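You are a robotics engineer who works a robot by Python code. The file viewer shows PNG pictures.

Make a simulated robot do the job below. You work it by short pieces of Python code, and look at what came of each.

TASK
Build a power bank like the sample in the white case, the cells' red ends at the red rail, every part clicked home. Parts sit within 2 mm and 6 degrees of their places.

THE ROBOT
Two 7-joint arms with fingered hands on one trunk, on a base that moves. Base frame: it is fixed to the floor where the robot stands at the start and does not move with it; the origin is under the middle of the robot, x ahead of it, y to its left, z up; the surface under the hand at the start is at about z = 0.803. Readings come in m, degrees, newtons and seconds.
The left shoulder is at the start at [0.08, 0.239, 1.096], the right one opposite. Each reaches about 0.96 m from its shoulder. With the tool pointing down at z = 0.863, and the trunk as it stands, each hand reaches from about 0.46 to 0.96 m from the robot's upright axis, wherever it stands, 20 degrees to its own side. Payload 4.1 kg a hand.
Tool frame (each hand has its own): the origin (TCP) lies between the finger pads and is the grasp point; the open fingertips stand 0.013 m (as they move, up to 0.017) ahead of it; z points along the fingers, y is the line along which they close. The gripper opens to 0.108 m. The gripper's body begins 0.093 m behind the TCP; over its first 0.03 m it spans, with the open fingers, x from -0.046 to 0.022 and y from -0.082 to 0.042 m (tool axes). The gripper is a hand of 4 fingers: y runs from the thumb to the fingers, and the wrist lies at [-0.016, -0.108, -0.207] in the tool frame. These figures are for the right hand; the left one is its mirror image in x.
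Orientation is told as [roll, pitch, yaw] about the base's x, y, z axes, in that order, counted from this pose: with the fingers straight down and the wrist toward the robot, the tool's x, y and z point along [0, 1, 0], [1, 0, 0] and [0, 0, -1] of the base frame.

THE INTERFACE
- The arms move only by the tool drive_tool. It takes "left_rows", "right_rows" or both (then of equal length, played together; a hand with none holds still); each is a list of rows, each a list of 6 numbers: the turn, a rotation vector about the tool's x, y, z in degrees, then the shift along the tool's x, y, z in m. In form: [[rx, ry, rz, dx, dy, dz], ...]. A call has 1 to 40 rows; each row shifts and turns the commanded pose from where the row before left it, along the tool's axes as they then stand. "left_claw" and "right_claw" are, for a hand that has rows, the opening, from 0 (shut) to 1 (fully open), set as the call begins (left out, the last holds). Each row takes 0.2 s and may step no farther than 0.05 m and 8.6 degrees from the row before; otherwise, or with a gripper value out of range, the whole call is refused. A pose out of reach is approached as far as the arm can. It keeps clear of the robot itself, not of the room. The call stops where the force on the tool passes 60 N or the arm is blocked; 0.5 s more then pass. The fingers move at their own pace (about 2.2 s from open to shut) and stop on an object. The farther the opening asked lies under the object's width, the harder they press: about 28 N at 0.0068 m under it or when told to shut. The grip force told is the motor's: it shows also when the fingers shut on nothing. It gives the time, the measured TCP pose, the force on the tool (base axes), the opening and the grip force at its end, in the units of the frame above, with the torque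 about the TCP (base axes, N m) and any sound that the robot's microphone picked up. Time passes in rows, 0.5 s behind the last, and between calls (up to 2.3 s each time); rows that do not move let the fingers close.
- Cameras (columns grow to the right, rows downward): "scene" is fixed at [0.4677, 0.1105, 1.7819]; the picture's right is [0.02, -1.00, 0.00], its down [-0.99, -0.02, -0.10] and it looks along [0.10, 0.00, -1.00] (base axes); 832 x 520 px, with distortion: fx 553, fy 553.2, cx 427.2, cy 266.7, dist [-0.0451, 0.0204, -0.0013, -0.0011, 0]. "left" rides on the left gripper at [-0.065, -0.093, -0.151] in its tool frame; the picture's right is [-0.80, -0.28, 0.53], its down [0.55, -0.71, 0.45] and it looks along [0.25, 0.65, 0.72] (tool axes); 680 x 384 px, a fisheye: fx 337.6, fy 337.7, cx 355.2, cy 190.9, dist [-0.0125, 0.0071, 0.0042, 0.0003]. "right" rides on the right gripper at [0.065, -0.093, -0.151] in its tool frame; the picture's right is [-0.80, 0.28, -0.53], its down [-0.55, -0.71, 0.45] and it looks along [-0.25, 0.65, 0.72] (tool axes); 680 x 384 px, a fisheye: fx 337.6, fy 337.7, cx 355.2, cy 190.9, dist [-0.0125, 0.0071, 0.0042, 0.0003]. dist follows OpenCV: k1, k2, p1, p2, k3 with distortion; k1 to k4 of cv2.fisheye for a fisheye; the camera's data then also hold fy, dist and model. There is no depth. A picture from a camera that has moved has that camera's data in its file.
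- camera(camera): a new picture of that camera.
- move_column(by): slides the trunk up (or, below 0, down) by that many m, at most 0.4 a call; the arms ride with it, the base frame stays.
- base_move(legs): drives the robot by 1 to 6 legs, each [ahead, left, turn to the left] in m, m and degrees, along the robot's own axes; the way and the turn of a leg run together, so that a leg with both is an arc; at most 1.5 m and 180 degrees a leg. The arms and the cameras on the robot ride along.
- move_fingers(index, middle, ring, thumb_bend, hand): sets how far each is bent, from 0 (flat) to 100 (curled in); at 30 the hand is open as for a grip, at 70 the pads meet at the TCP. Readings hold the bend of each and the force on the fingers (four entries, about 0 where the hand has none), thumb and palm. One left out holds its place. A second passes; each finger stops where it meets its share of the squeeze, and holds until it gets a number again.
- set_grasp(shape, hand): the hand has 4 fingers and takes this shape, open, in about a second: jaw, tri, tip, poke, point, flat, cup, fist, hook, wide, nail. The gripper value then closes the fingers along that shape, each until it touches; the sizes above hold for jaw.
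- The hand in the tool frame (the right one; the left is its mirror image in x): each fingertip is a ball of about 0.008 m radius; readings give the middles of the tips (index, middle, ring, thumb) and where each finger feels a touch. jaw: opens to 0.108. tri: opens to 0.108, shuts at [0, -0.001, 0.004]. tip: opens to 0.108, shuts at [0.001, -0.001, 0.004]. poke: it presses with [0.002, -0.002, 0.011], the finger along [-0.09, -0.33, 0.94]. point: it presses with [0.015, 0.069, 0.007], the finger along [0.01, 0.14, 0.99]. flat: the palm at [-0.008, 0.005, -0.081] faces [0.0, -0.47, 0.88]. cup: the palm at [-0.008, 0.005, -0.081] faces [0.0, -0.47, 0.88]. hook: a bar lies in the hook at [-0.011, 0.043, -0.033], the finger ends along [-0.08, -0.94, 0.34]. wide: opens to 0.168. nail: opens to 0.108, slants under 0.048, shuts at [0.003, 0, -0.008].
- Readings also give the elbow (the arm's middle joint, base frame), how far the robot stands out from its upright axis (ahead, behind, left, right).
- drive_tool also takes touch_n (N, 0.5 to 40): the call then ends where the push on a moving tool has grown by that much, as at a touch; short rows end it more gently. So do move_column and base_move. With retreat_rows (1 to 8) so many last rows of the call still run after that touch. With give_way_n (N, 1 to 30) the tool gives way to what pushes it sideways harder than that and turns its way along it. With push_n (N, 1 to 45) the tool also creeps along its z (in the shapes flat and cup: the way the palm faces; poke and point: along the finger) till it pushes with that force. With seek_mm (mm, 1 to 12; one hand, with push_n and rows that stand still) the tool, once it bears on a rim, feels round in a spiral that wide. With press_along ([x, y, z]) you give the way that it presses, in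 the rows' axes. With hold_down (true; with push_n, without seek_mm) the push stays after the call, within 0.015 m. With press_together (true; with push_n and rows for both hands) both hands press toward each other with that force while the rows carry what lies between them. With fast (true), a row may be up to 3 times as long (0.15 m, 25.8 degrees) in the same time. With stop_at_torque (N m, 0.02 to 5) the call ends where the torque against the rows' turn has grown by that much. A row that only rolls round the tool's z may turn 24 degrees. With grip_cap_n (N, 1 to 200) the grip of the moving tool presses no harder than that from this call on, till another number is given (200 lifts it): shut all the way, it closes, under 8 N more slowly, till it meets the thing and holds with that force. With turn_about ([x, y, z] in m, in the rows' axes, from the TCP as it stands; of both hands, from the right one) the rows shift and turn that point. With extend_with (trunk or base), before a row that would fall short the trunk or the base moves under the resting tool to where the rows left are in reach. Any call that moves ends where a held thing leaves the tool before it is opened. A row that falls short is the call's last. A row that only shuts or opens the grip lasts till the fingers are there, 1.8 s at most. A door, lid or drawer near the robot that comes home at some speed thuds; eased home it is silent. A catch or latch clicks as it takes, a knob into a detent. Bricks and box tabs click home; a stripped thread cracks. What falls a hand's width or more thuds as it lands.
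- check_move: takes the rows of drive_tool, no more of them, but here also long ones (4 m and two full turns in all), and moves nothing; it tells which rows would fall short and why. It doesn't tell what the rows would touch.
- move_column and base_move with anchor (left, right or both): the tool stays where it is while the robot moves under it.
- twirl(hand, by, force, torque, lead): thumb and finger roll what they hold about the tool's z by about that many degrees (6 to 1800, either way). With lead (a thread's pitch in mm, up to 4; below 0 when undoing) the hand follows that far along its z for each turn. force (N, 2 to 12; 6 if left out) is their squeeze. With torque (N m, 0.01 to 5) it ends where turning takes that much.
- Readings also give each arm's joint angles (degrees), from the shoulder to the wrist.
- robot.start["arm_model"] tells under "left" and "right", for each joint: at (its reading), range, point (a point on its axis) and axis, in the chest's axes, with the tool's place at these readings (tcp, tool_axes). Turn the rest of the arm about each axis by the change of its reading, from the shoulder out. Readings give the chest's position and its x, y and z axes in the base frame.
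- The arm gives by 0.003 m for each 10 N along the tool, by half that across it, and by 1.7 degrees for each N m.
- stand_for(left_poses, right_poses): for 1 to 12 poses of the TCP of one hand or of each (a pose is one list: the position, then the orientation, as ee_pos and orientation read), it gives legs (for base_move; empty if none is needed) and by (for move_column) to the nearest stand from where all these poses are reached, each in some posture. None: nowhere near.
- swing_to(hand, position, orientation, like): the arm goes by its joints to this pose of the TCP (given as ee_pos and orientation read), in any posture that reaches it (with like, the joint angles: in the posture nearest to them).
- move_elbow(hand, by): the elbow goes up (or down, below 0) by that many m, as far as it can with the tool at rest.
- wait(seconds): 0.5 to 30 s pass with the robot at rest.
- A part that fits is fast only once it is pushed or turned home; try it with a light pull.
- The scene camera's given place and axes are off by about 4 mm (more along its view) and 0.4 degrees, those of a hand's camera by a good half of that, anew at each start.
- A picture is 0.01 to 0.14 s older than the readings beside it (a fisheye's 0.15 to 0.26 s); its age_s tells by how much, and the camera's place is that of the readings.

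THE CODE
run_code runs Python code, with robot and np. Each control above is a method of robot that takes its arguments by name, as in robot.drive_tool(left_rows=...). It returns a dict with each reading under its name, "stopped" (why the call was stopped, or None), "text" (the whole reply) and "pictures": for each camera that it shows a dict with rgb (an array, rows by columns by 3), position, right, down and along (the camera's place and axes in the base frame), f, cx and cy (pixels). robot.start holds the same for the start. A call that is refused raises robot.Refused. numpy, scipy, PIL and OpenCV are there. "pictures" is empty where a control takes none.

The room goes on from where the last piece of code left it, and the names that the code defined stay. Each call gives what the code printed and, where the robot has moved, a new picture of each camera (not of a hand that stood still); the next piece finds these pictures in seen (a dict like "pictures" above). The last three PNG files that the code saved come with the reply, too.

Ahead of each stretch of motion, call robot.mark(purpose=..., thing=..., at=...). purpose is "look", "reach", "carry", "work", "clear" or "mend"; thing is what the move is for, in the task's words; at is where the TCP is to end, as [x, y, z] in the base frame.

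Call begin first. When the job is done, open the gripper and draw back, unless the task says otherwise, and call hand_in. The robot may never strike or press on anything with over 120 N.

Request:
begin()

```text
The code runs in /workdir/runs/start0.
time: 0.0
left_ee_pos: [0.5333, 0.4136, 1.0207]
left_orientation: [0.0, 0.2, 0.1]
left_ft_force: [0.1, -0.2, -0.2]
left_torque: [-0.01, -0.04, -0.01]
left_width: 0.1075
left_grip_force: 0.1
left_shape: jaw
left_bend: [30.0, 30.0, 30.0, 30.0]
left_finger forces: [0.0, 0.1, 0.0, 0.1, 0.0, 0.0]
left_fingertips: [[-0.0095, 0.0606, 0.0036], [0.0095, 0.062, 0.0045], [0.0281, 0.0629, 0.0002], [0.0073, -0.0607, 0.0023]]
left_joint angles: [26.2, 75.1, 4.0, 131.6, 71.2, -95.7, 45.8]
left_elbow: [0.1965, 0.6007, 1.0327]
right_ee_pos: [0.5655, -0.1594, 1.0932]
right_orientation: [0.0, 0.1, 0.0]
right_ft_force: [0.3, 0.5, -0.4]
right_torque: [0.02, 0.04, 0.01]
right_width: 0.1078
right_grip_force: 0.0
right_shape: jaw
right_bend: [30.0, 30.0, 30.0, 30.0]
right_finger forces: [0.1, 0.0, 0.0, 0.0, 0.1, 0.0]
right_fingertips: [[0.0092, 0.0607, 0.0036], [-0.0104, 0.062, 0.0038], [-0.0281, 0.0617, 0.0004], [-0.0067, -0.0616, 0.0024]]
right_joint angles: [82.5, 60.4, -39.5, 109.5, -107.3, 102.6, -120.3]
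right_elbow: [0.382, -0.473, 1.1709]
trunk travel left (down, up): [-0.6, 0.34]
robot x, y, heading: [-0.0004, -0.0036, 0.0]
stands out: [0.648, 0.289, 0.682, 0.553]
chest position: [0.0041, 0.0004, 1.0935]
chest axes: [[1.0, 0.0, -0.0036], [0.0, 1.0, -0.0008], [0.0036, 0.0008, 1.0]]
at 0 s; pictures: scene, right, left
```

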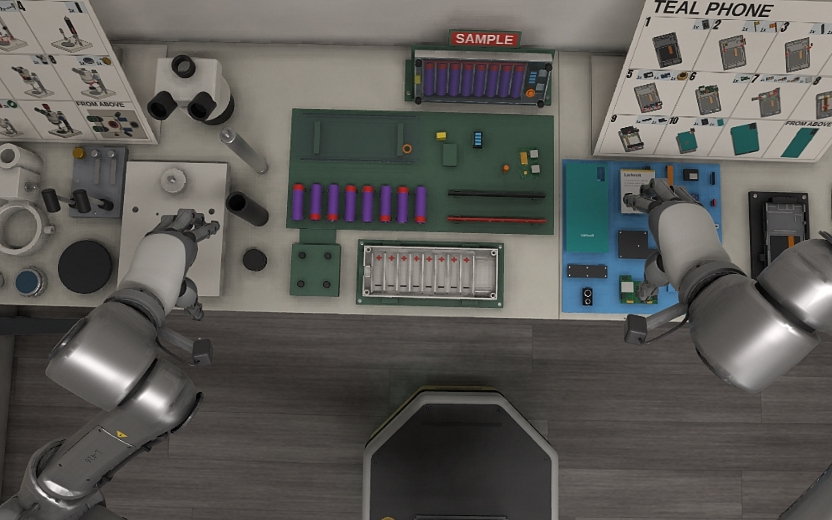

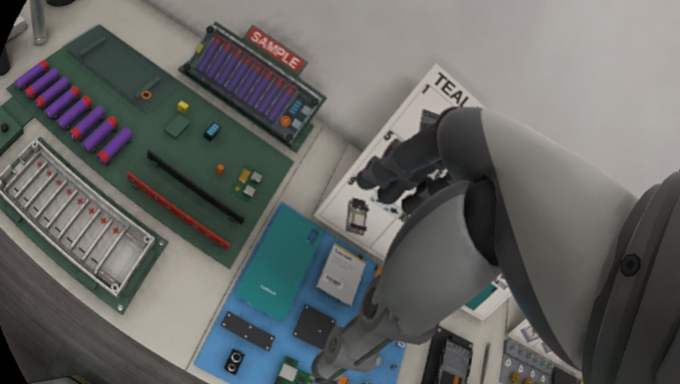

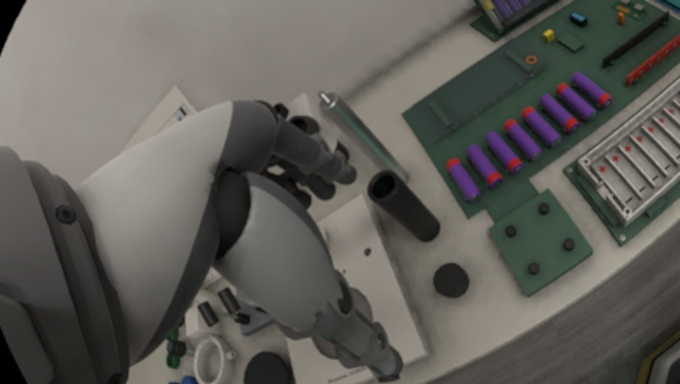

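```python
from PIL import Image
import cv2, os
print(robot.start.keys())
P=robot.start['pictures']
for k,v in P.items():
    print(k,{a:(b if a!='rgb' else b.shape) for a,b in v.items()})
def crop(img,x0,y0,x1,y1,s,name):
    im=Image.fromarray(img[y0:y1,x0:x1]).resize(((x1-x0)*s,(y1-y0)*s),Image.LANCZOS); im.save(name)
sc=P['scene']['rgb']
crop(sc,395,20,570,120,7,'a.png')
crop(sc,280,100,565,240,5,'b.png')
crop(sc,280,225,520,315,6,'c.png')
```

```text
dict_keys(['stopped', 'text', 'time', 'left_ee_pos', 'left_orientation', 'left_ft_force', 'left_torque', 'left_width', 'left_grip_force', 'left_shape', 'left_bend', 'left_finger forces', 'left_fingertips', 'left_joint angles', 'left_elbow', 'right_ee_pos', 'right_orientation', 'right_ft_force', 'right_torque', 'right_width', 'right_grip_force', 'right_shape', 'right_bend', 'right_finger forces', 'right_fingertips', 'right_joint angles', 'right_elbow', 'trunk travel left (down, up)', 'robot x, y, heading', 'stands out', 'chest position', 'chest axes', 'pictures', 'arm_model'])
scene {'position': array([0.4677, 0.1105, 1.7819]), 'right': array([ 0.0215, -0.9998,  0.    ]), 'down': array([-0.995 , -0.0214, -0.098 ]), 'along': array([ 0.098 ,  0.0021, -0.9952]), 'f': 553.0, 'cx': 427.2, 'cy': 266.7, 'fy': 553.2, 'dist': array([-0.0451,  0.0204, -0.0013, -0.0011,  0.    ]), 'model': 'radial', 'age_s': 0.082, 'rgb': (520, 832, 3)}
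right {'position': array([ 0.4738, -0.0956,  1.2447]), 'right': array([ 0.2852, -0.7966,  0.5329]), 'down': array([-0.706 , -0.5507, -0.4453]), 'along': array([ 0.6482, -0.2493, -0.7195]), 'f': 337.6, 'cx': 355.2, 'cy': 190.9, 'fy': 337.7, 'dist': array([-0.0125,  0.0071,  0.0042,  0.0003]), 'model': 'fisheye', 'age_s': 0.207, 'rgb': (384, 680, 3)}
left {'position': array([0.4402, 0.3482, 1.172 ]), 'right': array([-0.284 , -0.7989, -0.5303]), 'down': array([-0.7073,  0.5479, -0.4466]), 'along': array([ 0.6473,  0.2483, -0.7207]), 'f': 337.6, 'cx': 355.2, 'cy': 190.9, 'fy': 337.7, 'dist': array([-0.0125,  0.0071,  0.0042,  0.0003]), 'model': 'fisheye', 'age_s': 0.213, 'rgb': (384, 680, 3)}
at 0 s; pictures: a.png, b.png, c.png
```

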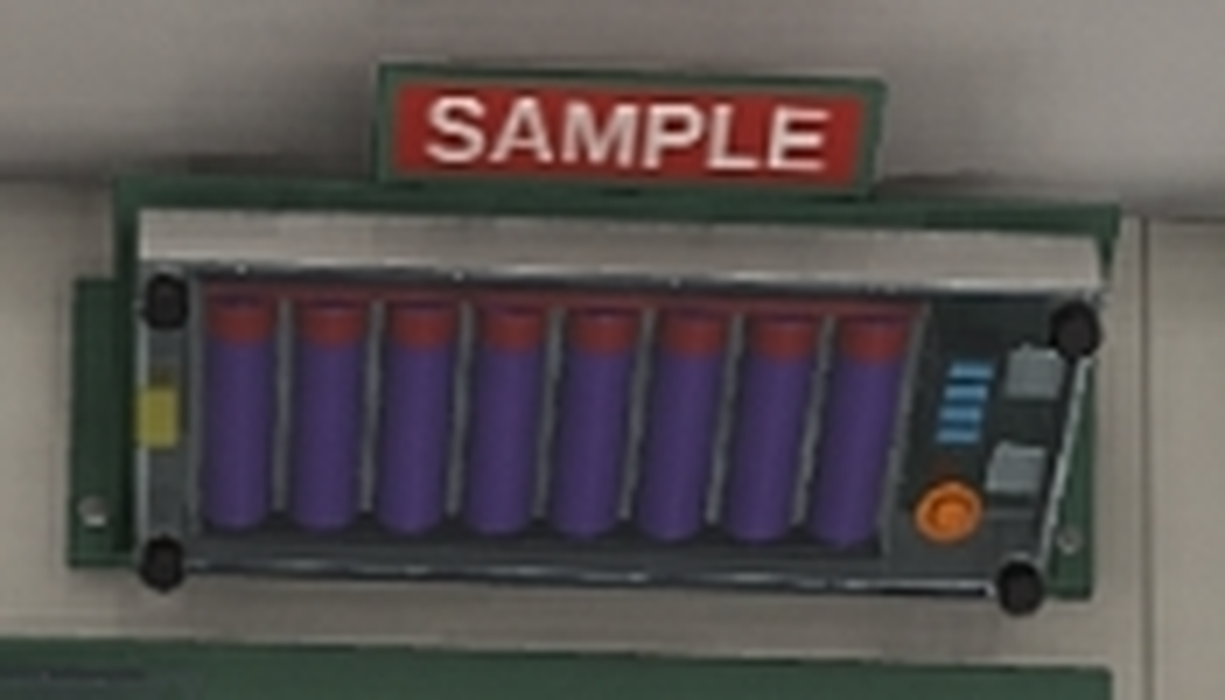

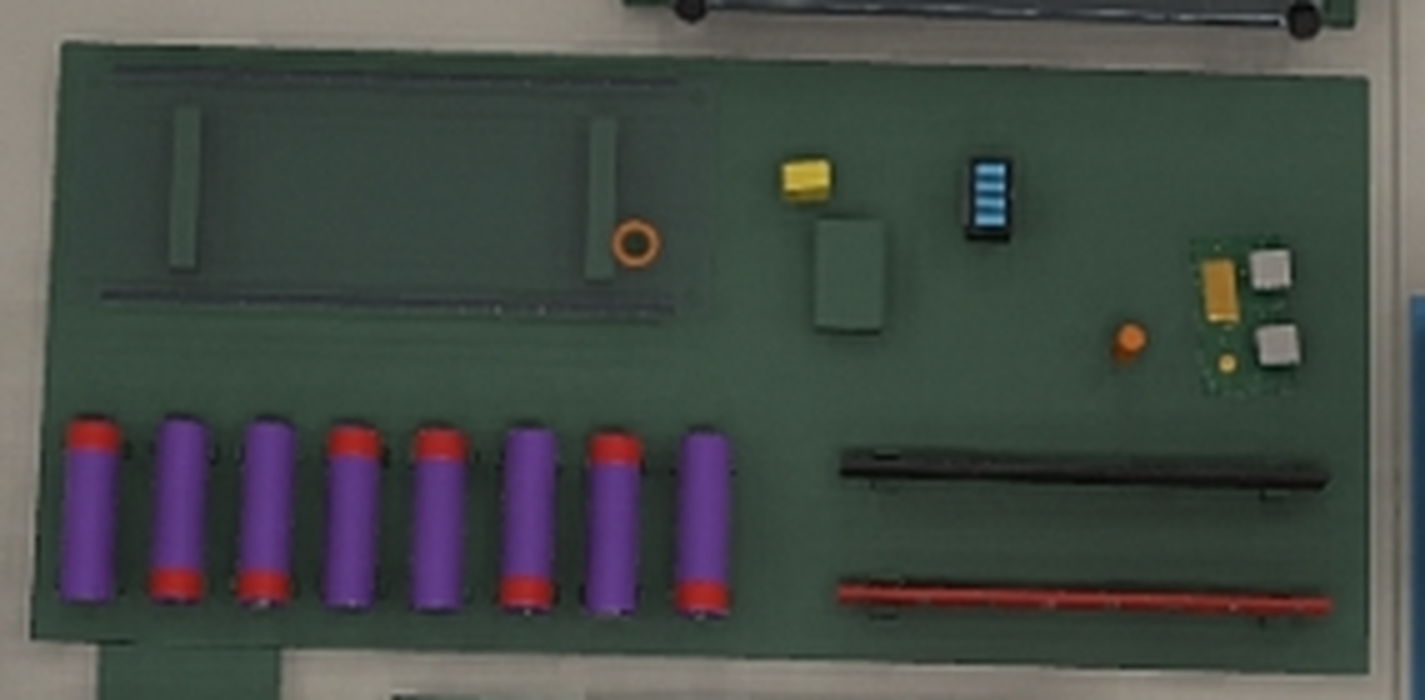

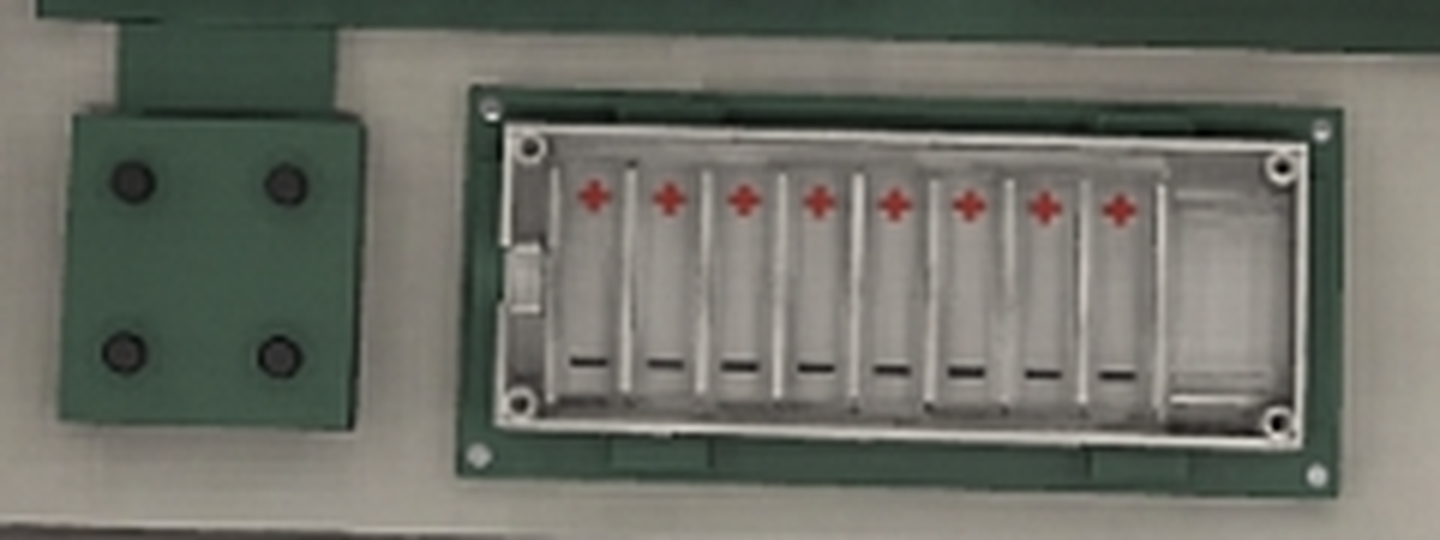

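```python
def avg(cam,n=8):
    ims=[];p=None
    for i in range(n):
        r=robot.camera(camera=cam); p=r['pictures'][cam]; ims.append(p['rgb'].astype(np.float32))
    q=dict(p); q['rgb']=np.clip(np.mean(ims,0),0,255).astype(np.uint8); q['f32']=np.mean(ims,0); q['sd']=np.std(ims,0).mean()
    return q
S0=avg('scene',12); R0=avg('right',8); L0=avg('left',8)
print(S0['sd'],R0['sd'],L0['sd'])
def crop(img,x0,y0,x1,y1,s,name,g=1.0):
    a=img[y0:y1,x0:x1].astype(np.float32)/255
    a=np.clip(a,0,1)**g
    a=cv2.resize(a,None,fx=s,fy=s,interpolation=cv2.INTER_CUBIC)
    Image.fromarray((np.clip(a,0,1)*255).astype(np.uint8)).save(name)
crop(R0['f32'],160,10,340,160,8,'a.png',0.75)
crop(R0['f32'],0,10,280,320,4,'b.png',0.75)
crop(L0['f32'],400,0,680,300,4,'c.png',0.75)
print(robot.camera(camera='scene')['text'])
```

```text
0.7233255 4.0929246 5.7334266
taken
at 0 s; pictures: a.png, b.png, c.png
```

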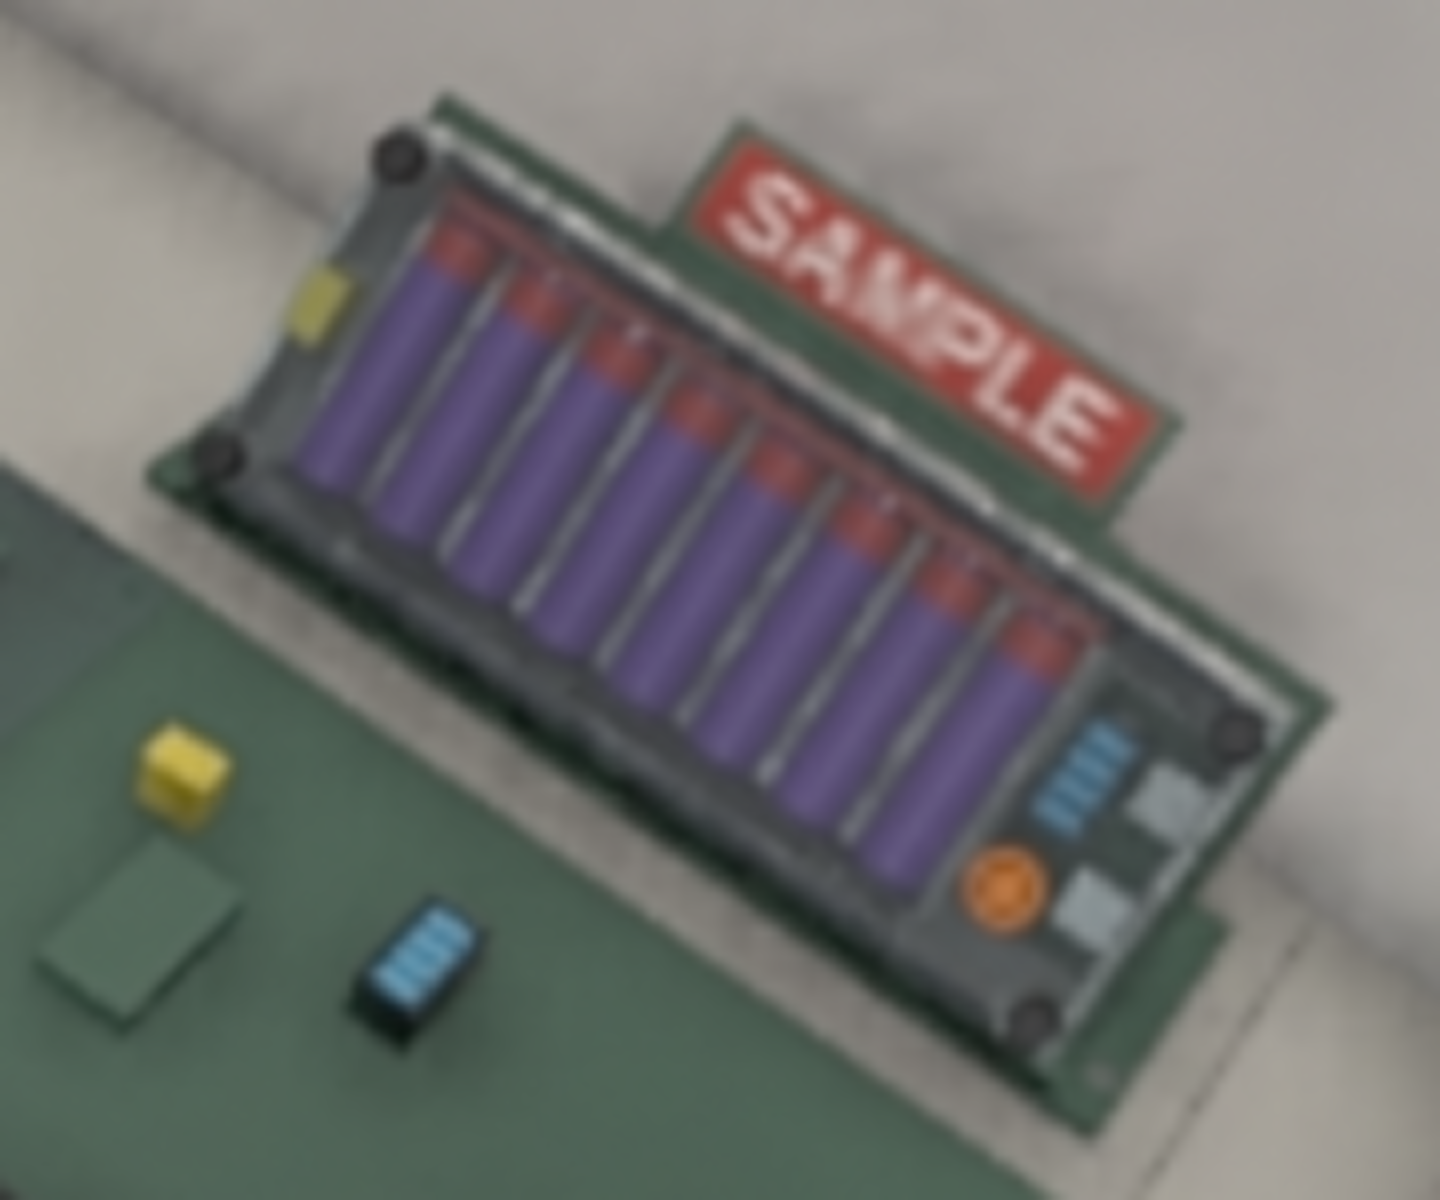

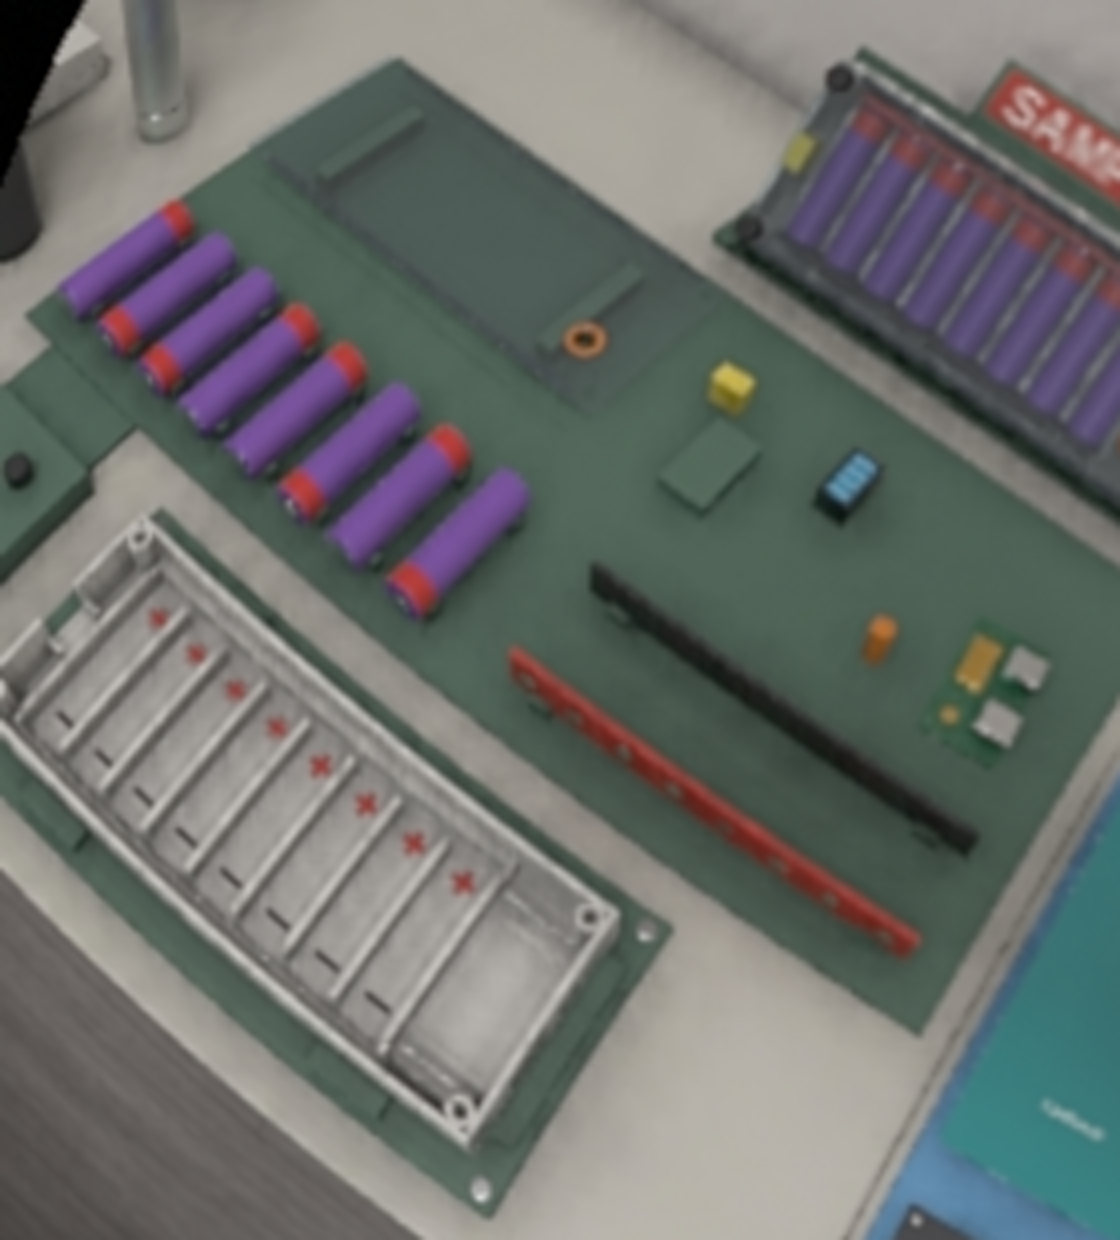

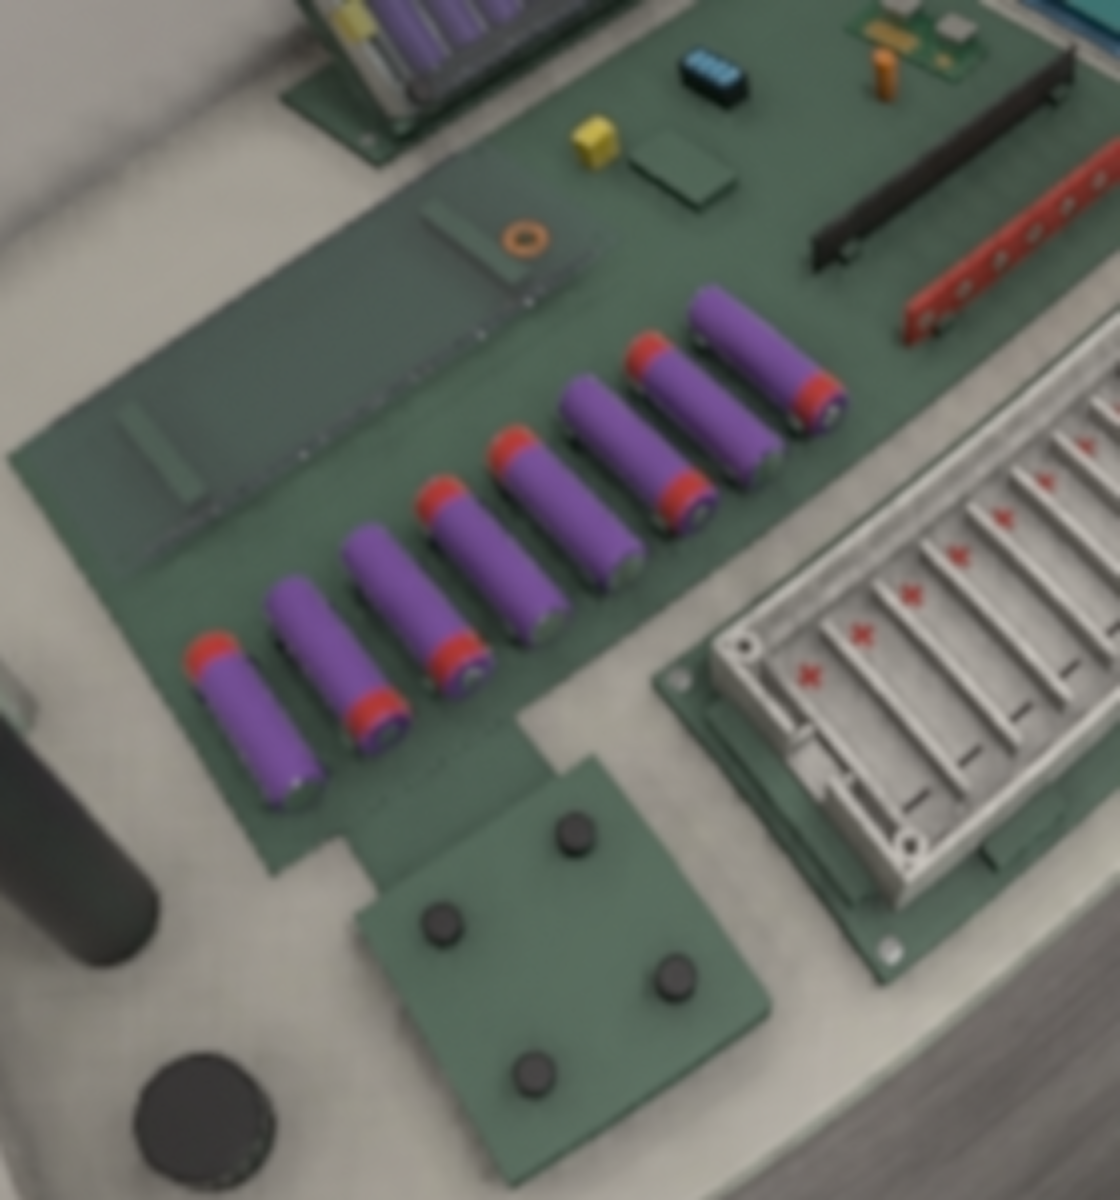

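```python
from scipy.spatial.transform import Rotation as Rot
from scipy.optimize import least_squares
np.set_printoptions(precision=4,suppress=True,linewidth=150)
def camR(p):
    M=np.array([p['right'],p['down'],p['along']],float)
    u,s,vt=np.linalg.svd(M); return u@vt
def proj(p,X):
    X=np.asarray(X,float); sh=X.shape[:-1]; X=X.reshape(-1,3)
    c=(X-p['position'])@camR(p).T; d=p['dist']
    if p['model']=='fisheye':
        r=np.hypot(c[:,0],c[:,1]); th=np.arctan2(r,c[:,2]); t2=th*th
        td=th*(1+d[0]*t2+d[1]*t2**2+d[2]*t2**3+d[3]*t2**4); k=td/np.maximum(r,1e-12)
        x=c[:,0]*k; y=c[:,1]*k
    else:
        a=c[:,0]/c[:,2]; b=c[:,1]/c[:,2]; r2=a*a+b*b; k=1+d[0]*r2+d[1]*r2**2+d[4]*r2**3
        x=a*k+2*d[2]*a*b+d[3]*(r2+2*a*a); y=b*k+d[2]*(r2+2*b*b)+2*d[3]*a*b
    return np.stack([p['f']*x+p['cx'],p['fy']*y+p['cy']],-1).reshape(sh+(2,))
def ray(p,uv):
    K=np.array([[p['f'],0,p['cx']],[0,p['fy'],p['cy']],[0,0,1.]]); pt=np.array(uv,float).reshape(1,1,2)
    if p['model']=='fisheye': n=cv2.fisheye.undistortPoints(pt,K,np.array(p['dist'],float))
    else: n=cv2.undistortPoints(pt,K,np.array(p['dist'],float))
    v=np.array([n[0,0,0],n[0,0,1],1.])@camR(p); return v/np.linalg.norm(v)
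def onz(p,uv,z):
    v=ray(p,uv); return p['position']+v*(z-p['position'][2])/v[2]
def tri(obs):
    A=np.zeros((3,3));b=np.zeros(3)
    for p,uv in obs:
        v=ray(p,uv); M=np.eye(3)-np.outer(v,v); A+=M; b+=M@p['position']
    X=np.linalg.solve(A,b); return X,[np.round(proj(p,X)-uv,1) for p,uv in obs]
def img_of(p): return p['f32'] if 'f32' in p else p['rgb'].astype(np.float32)
def ortho(p,x0,x1,y0,y1,z,res,name=None,grid=0.01,g=0.75,marks=(),gain=1.0):
    xs=np.arange(x1,x0,-res); ys=np.arange(y1,y0,-res)
    X=np.stack(list(np.meshgrid(xs,ys,indexing='ij'))+[np.full((len(xs),len(ys)),z)],-1)
    uv=proj(p,X).astype(np.float32)
    a=cv2.remap(img_of(p).astype(np.float32),uv[...,0],uv[...,1],cv2.INTER_CUBIC)
    a=(np.clip(a*gain/255,0,1)**g*255).astype(np.uint8).copy()
    if grid:
        for x in np.arange(np.ceil(x0/grid)*grid,x1,grid):
            r=int(round((x1-x)/res)); cv2.line(a,(0,r),(8,r),(255,255,0),1); cv2.putText(a,'%d'%round(x*1000),(10,r+4),0,0.38,(255,255,0),1)
            for y in np.arange(np.ceil(y0/grid)*grid,y1,grid):
                c=int(round((y1-y)/res)); cv2.circle(a,(c,r),1,(0,255,255),-1)
        for y in np.arange(np.ceil(y0/grid)*grid,y1,grid):
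            c=int(round((y1-y)/res)); cv2.line(a,(c,0),(c,8),(255,255,0),1); cv2.putText(a,'%d'%round(y*1000),(c-12,20),0,0.38,(255,255,0),1)
    for m in marks:
        cv2.drawMarker(a,(int(round((y1-m[1])/res)),int(round((x1-m[0])/res))),(255,0,255),cv2.MARKER_CROSS,12,1)
    if name: Image.fromarray(a).save(name)
    return a
for nm,p in (('a',S0),('b',R0),('c',L0)):
    ortho(p,0.47,0.87,-0.14,0.38,0.806,0.0004,nm+'.png',grid=0.02)
```

```text
at 0 s; pictures: a.png, b.png, c.png
```

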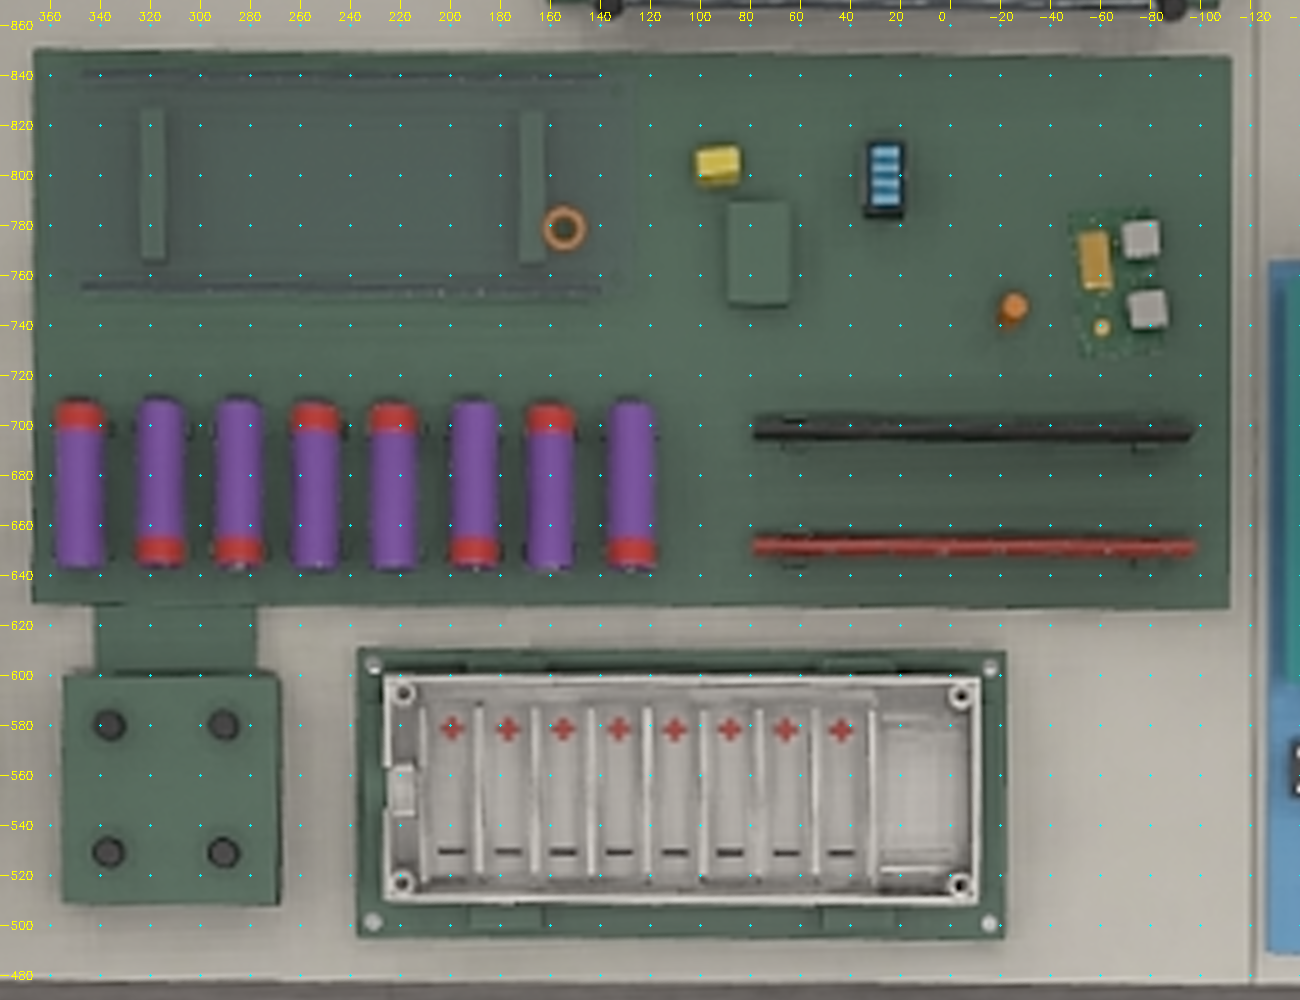

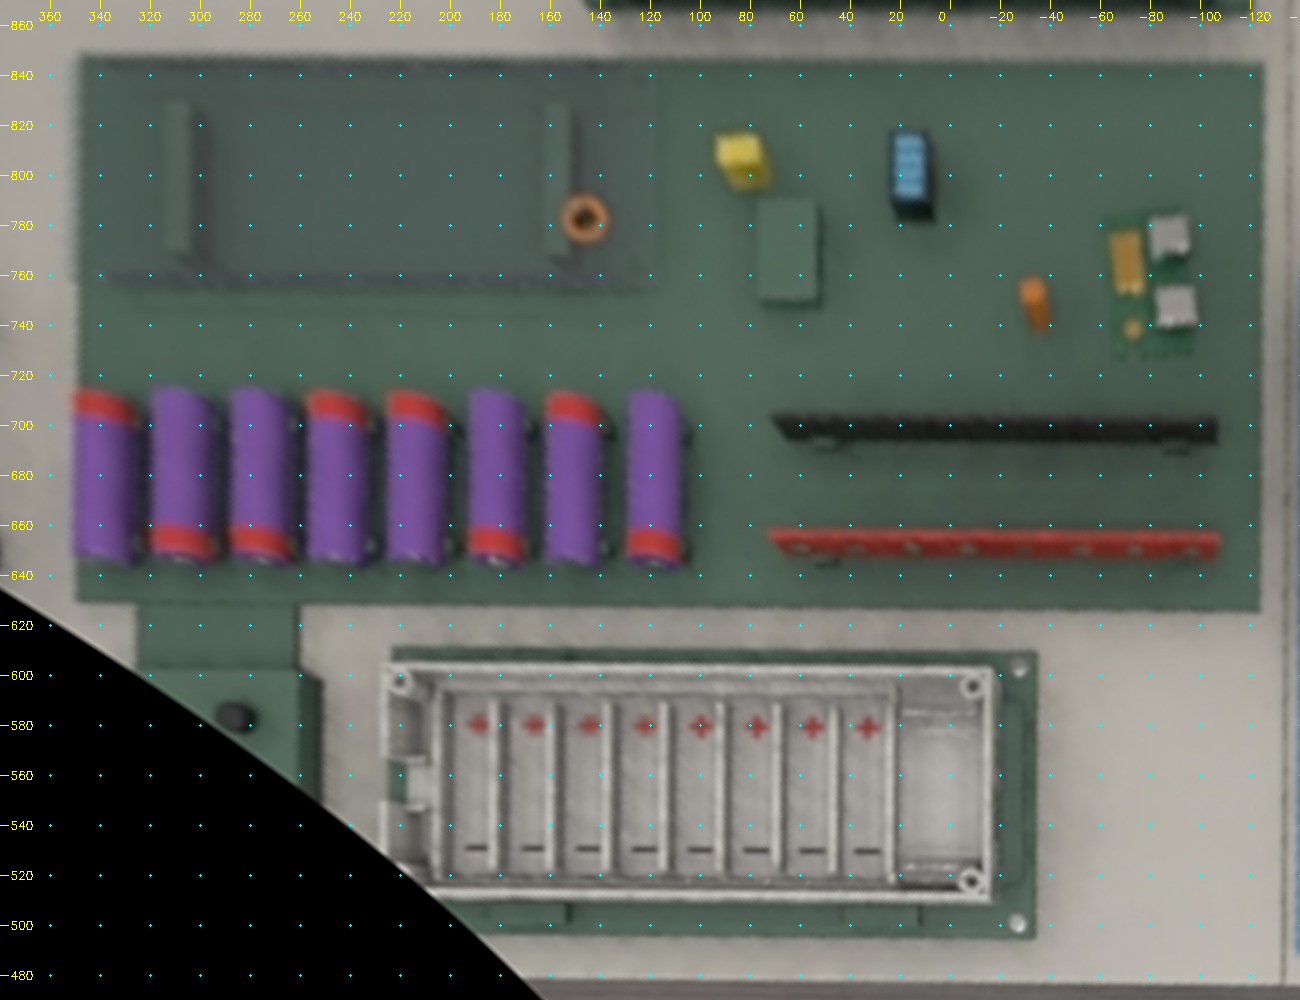

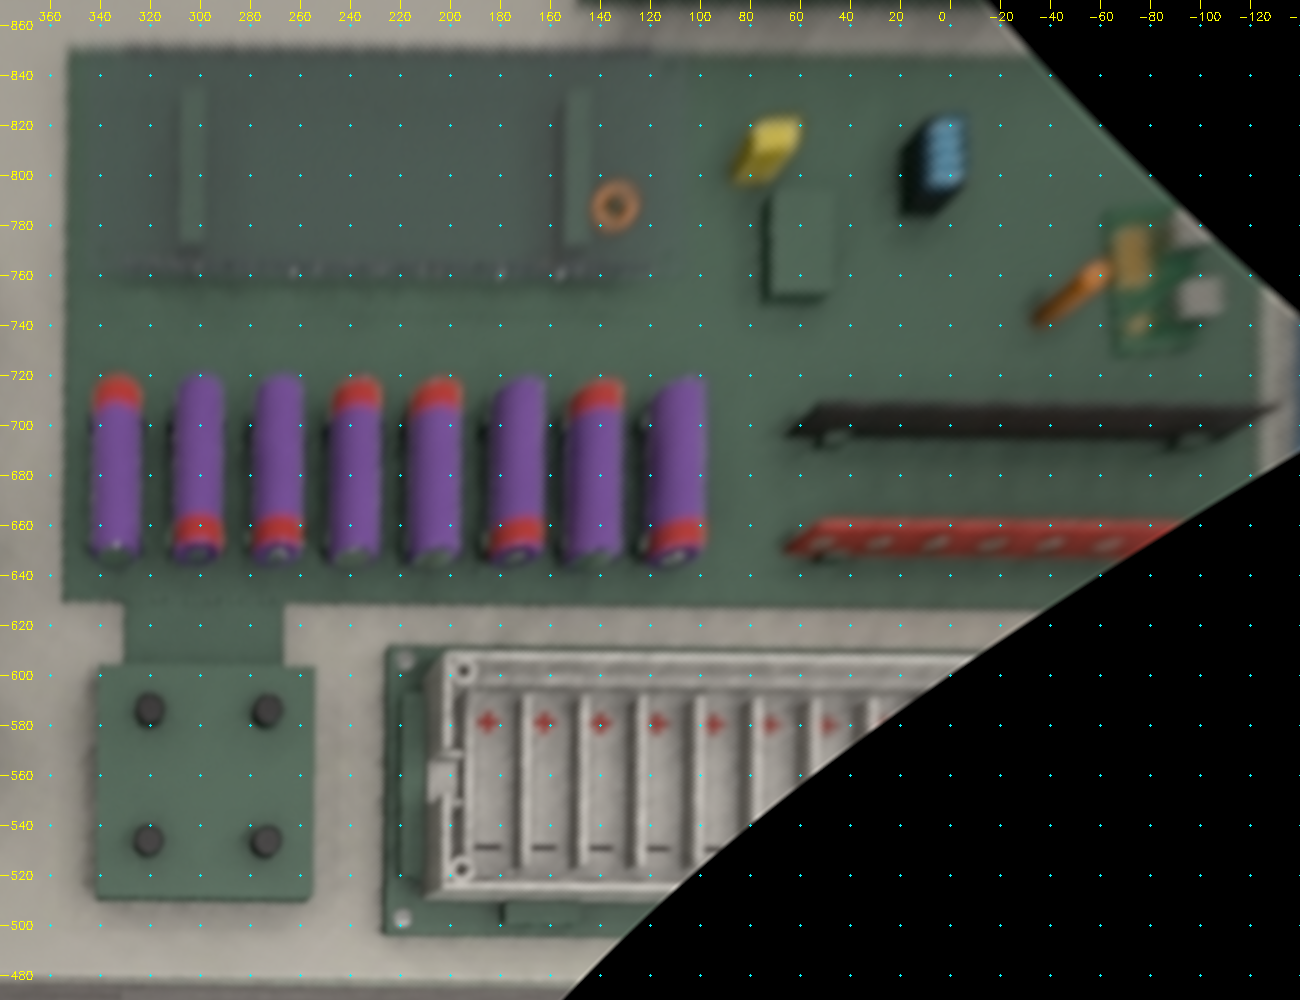

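```python
ortho(S0,0.49,0.62,-0.03,0.245,0.808,0.0002,'a.png',grid=0.01,g=1.0,gain=1.15)
ortho(R0,0.49,0.62,-0.04,0.235,0.808,0.0002,'b.png',grid=0.01,g=1.0,gain=1.15)
ortho(L0,0.49,0.62,-0.04,0.235,0.808,0.0002,'c.png',grid=0.01,g=1.0,gain=1.15)
print(robot.start['arm_model'])
```

```text
{'left': {'at': [26.22, 75.06, 4.02, 131.64, 71.17, -95.68, 45.83], 'range': [[-66.0, 170.0], [-23.0, 147.0], [-147.0, 147.0], [2.0, 144.0], [-164.0, 164.0], [-115.0, 115.0], [-172.0, 172.0]], 'point': [[0.0661, 0.1648, 0.0007], [0.0757, 0.2377, 0.0029], [0.1027, 0.3468, -0.0205], [0.1933, 0.598, -0.0599], [0.2689, 0.5426, -0.0018], [0.4163, 0.4277, 0.1385], [0.4497, 0.4277, 0.0948]], 'axis': [[0.0011, -0.9551, -0.2963], [0.8956, -0.1309, 0.4252], [-0.2357, -0.9502, 0.204], [0.4391, -0.2914, -0.8499], [-0.4913, 0.7142, -0.4986], [-0.5702, -0.6964, -0.4357], [-0.6066, -0.0008, 0.795]], 'slides': [False, False, False, False, False, False, False], 'tcp': [0.5258, 0.4117, -0.0678], 'tool_axes': [[-0.0001, 1.0, 0.0009], [1.0, 0.0001, 0.0059], [0.0059, 0.0009, -1.0]]}, 'right': {'at': [82.51, 60.39, -39.47, 109.47, -107.34, 102.63, -120.33], 'range': [[-66.0, 170.0], [-23.0, 147.0], [-147.0, 147.0], [2.0, 144.0], [-164.0, 164.0], [-115.0, 115.0], [-172.0, 172.0]], 'point': [[0.0661, -0.1666, 0.0004], [0.0876, -0.2346, 0.0185], [0.1705, -0.3129, 0.0315], [0.3809, -0.4752, 0.0791], [0.4353, -0.3997, 0.1382], [0.4487, -0.1778, 0.2104], [0.482, -0.1777, 0.1667]], 'axis': [[-0.0011, -0.9556, 0.2947], [-0.1269, -0.2922, -0.9479], [0.7224, -0.6821, 0.1136], [-0.444, -0.3317, 0.8324], [0.2589, 0.8418, 0.4736], [-0.6865, 0.5053, -0.5229], [0.6064, 0.0011, -0.7951]], 'slides': [False, False, False, False, False, False, False], 'tcp': [0.5581, -0.1613, 0.0041], 'tool_axes': [[-0.0004, 1.0, 0.001], [1.0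, 0.0004, 0.0058], [0.0058, 0.0011, -1.0]]}}
at 0 s; pictures: a.png, b.png, c.png
```

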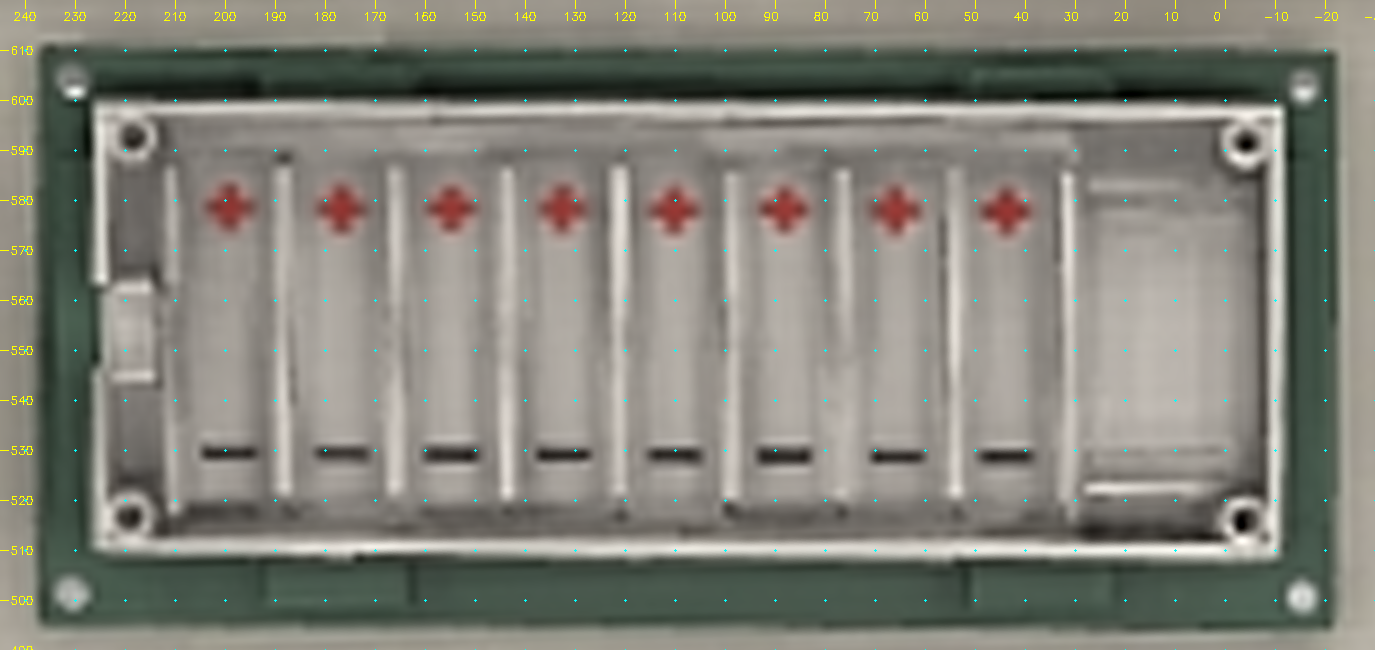

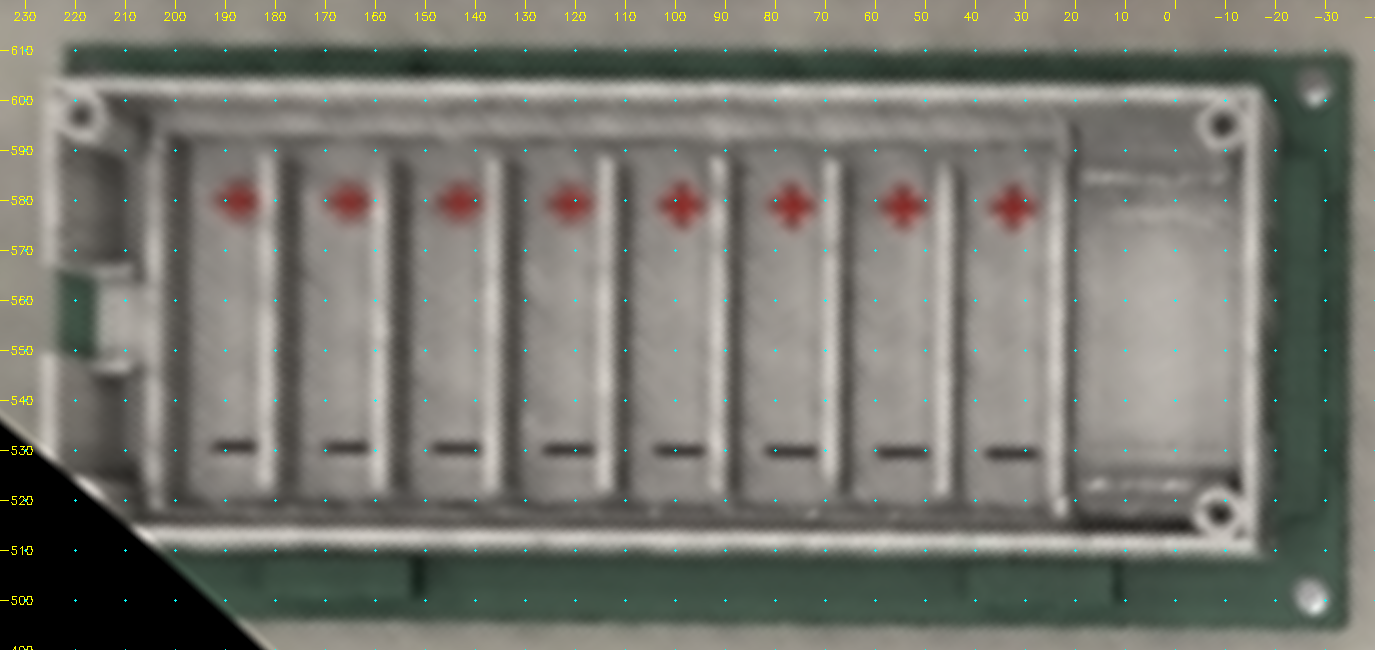

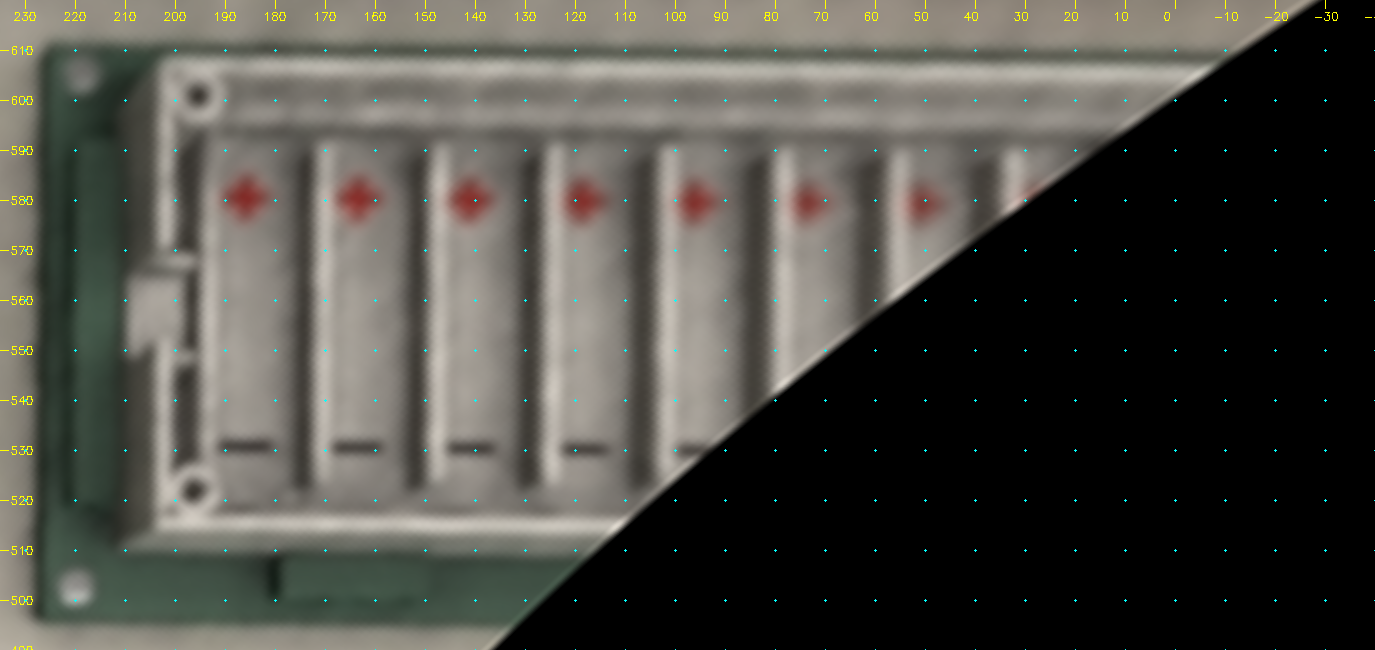

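```python
S0['cam']='scene';R0['cam']='right';L0['cam']='left'
OBS=[]  # (name, picture, uv)
def o2uv(p,c,r,x1,y1,z,res): return proj(p,np.array([x1-r*res,y1-c*res,z]))
def addo(p,d,x1,y1,z,res,w=1.0):
    for k,(c,r) in d.items(): OBS.append((k,p,o2uv(p,c,r,x1,y1,z,res),w))
addo(S0,dict(mFL=(34,50),mFR=(1231,58),mNL=(32,603),mNR=(1229,608),ring=(563,228),btn=(1015,305),dot=(1102,327),usb1=(1141,238),usb2=(1148,309),gauge=(885,176),yel=(718,161),pin1=(109,725),pin2=(224,725),pin3=(108,853),pin4=(223,853)),.87,.38,.806,.0004,.6)
addo(R0,dict(mFL=(80,56),mFR=(1264,63),mNL=(77,603),mNR=(1261,611),ring=(585,218),btn=(1033,289),dot=(1133,329),usb1=(1169,234),usb2=(1176,304),gauge=(909,166),yel=(738,150)),.87,.38,.806,.0004,.6)
addo(L0,dict(mFL=(68,50),mNL=(62,602),ring=(616,206),btn=(1098,272),dot=(1139,325),usb2=(1201,297),gauge=(945,153),yel=(777,135),pin1=(150,708),pin2=(268,710),pin3=(149,840),pin4=(266,841)),.87,.38,.806,.0004,.6)
d={f'p{i}':v for i,v in enumerate([(230,208),(341,209),(451,209),(562,209),(674,211),(784,210),(895,211),(1006,212)])}
d.update({f'm{i}':v for i,v in enumerate([(229,453),(341,454),(451,455),(563,455),(674,456),(784,456),(896,457),(1006,457)])})
d.update(hFL=(133,137),hFR=(1246,143),hNL=(130,517),hNR=(1243,521)); addo(S0,d,.62,.245,.808,.0002)
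d={f'p{i}':v for i,v in enumerate([(238,202),(349,203),(460,203),(571,204),(682,205),(792,206),(903,206),(1013,207)])}
d.update(m4=(680,451),m5=(791,452),m6=(902,453),m7=(1012,454),hFL=(81,115),hFR=(1222,125),hNR=(1220,514)); addo(R0,d,.62,.235,.808,.0002)
d={f'p{i}':v for i,v in enumerate([(246,198),(358,199),(470,200),(582,201),(694,202)])}
d.update(m0=(246,446),m1=(358,448),m2=(470,449),hFL=(198,96),hNL=(194,491)); addo(L0,d,.62,.235,.808,.0002)
CAL={k:np.zeros(6) for k in ('scene','left','right')}
def cor(p,par=None):
    par=CAL[p['cam']] if par is None else par
    R=camR(p); R2=Rot.from_rotvec(par[:3]).as_matrix()@R
    q=dict(p); q['position']=p['position']+R.T@par[3:]; q['right'],q['down'],q['along']=R2; return q
PTS={}
def BA(extra=None,verbose=True):
    names=sorted({o[0] for o in OBS}); names=[n for n in names if sum(o[0]==n for o in OBS)>1]
    X0=[PTS[n] if n in PTS else tri([(cor(o[1]),o[2]) for o in OBS if o[0]==n])[0] for n in names]
    pics={}
    for o in OBS:
        if o[0] in names: pics.setdefault(id(o[1]),[o[1],[],[],[]]); e=pics[id(o[1])]; e[1].append(names.index(o[0])); e[2].append(o[2]); e[3].append(o[3])
    cams=['scene','left','right']
    sig=np.array([[np.radians(.4)]*3+[.004,.004,.008],[np.radians(.25)]*3+[.002,.002,.003],[np.radians(.25)]*3+[.002,.002,.003]])
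    def f(v):
        C=v[:18].reshape(3,6); X=v[18:].reshape(-1,3); out=[(C/sig).ravel()]
        for p,idx,uv,w in pics.values():
            out.append(((proj(cor(p,C[cams.index(p['cam'])]),X[idx])-np.array(uv))*np.array(w)[:,None]/0.3).ravel())
        if extra: out.append(extra(dict(zip(cams,C)),dict(zip(names,X))))
        return np.concatenate(out)
    v0=np.concatenate([np.concatenate([CAL[c] for c in cams]),np.ravel(X0)])
    s=least_squares(f,v0,loss='soft_l1',x_scale=1e-3)
    for i,c in enumerate(cams): CAL[c]=s.x[6*i:6*i+6]
    for i,n in enumerate(names): PTS[n]=s.x[18+3*i:21+3*i]
    if verbose:
        print('rms',np.sqrt(np.mean(s.fun**2)))
        for c in cams: print(c,np.degrees(CAL[c][:3]).round(2),(CAL[c][3:]*1000).round(1))
    return s
s=BA()
for n,v in PTS.items(): print(n,(v*1000).round(1))
```

```text
rms 0.20606066212318694
scene [ 0.03 -0.51 -0.21] [ 1.8 -1.3  0.1]
left [0.11 0.1  0.  ] [0.4 0.4 1. ]
right [-0.07 -0.02 -0.05] [-0.  -0.4 -1.8]
btn [743.3 -34.7 824.9]
dot [739.6 -72.3 805.6]
gauge [796.9  15.2 816.6]
hFL [591.3 205.8 829. ]
hFR [589.3 -12.3 829.2]
hNL [517.  206.5 829. ]
hNR [515.2 -11.6 827.3]
m0 [530.3 188.5 810.3]
m1 [530.  166.2 810. ]
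m2 [529.7 144.2 810.4]
m4 [529.6  99.8 809.9]
m5 [529.5  77.9 809.3]
m6 [529.2  55.5 809.7]
m7 [529.   33.5 809.6]
mFL [852.3 354.6 802.7]
mFR [ 848.2 -125.1  803.7]
mNL [631.  356.6 801.6]
mNR [ 627.7 -124.   801.1]
p0 [579.4 188.3 809.8]
p1 [579.2 166.1 809.8]
p2 [579.1 144.  809.8]
p3 [579.  121.8 809.7]
p4 [578.7  99.6 809.7]
p5 [578.7  77.6 809.4]
p6 [578.5  55.4 809.6]
p7 [578.2  33.3 810.1]
pin1 [580.2 322.2 821.1]
pin2 [580.  277.  820.2]
pin3 [529.8 322.6 821.4]
pin4 [529.7 277.7 820.3]
ring [776.4 142.4 816.6]
usb1 [773.3 -86.9 812.1]
usb2 [745.4 -89.6 811.9]
yel [802.   81.5 818.3]
at 0 s; pictures: none, as the robot has not moved
```

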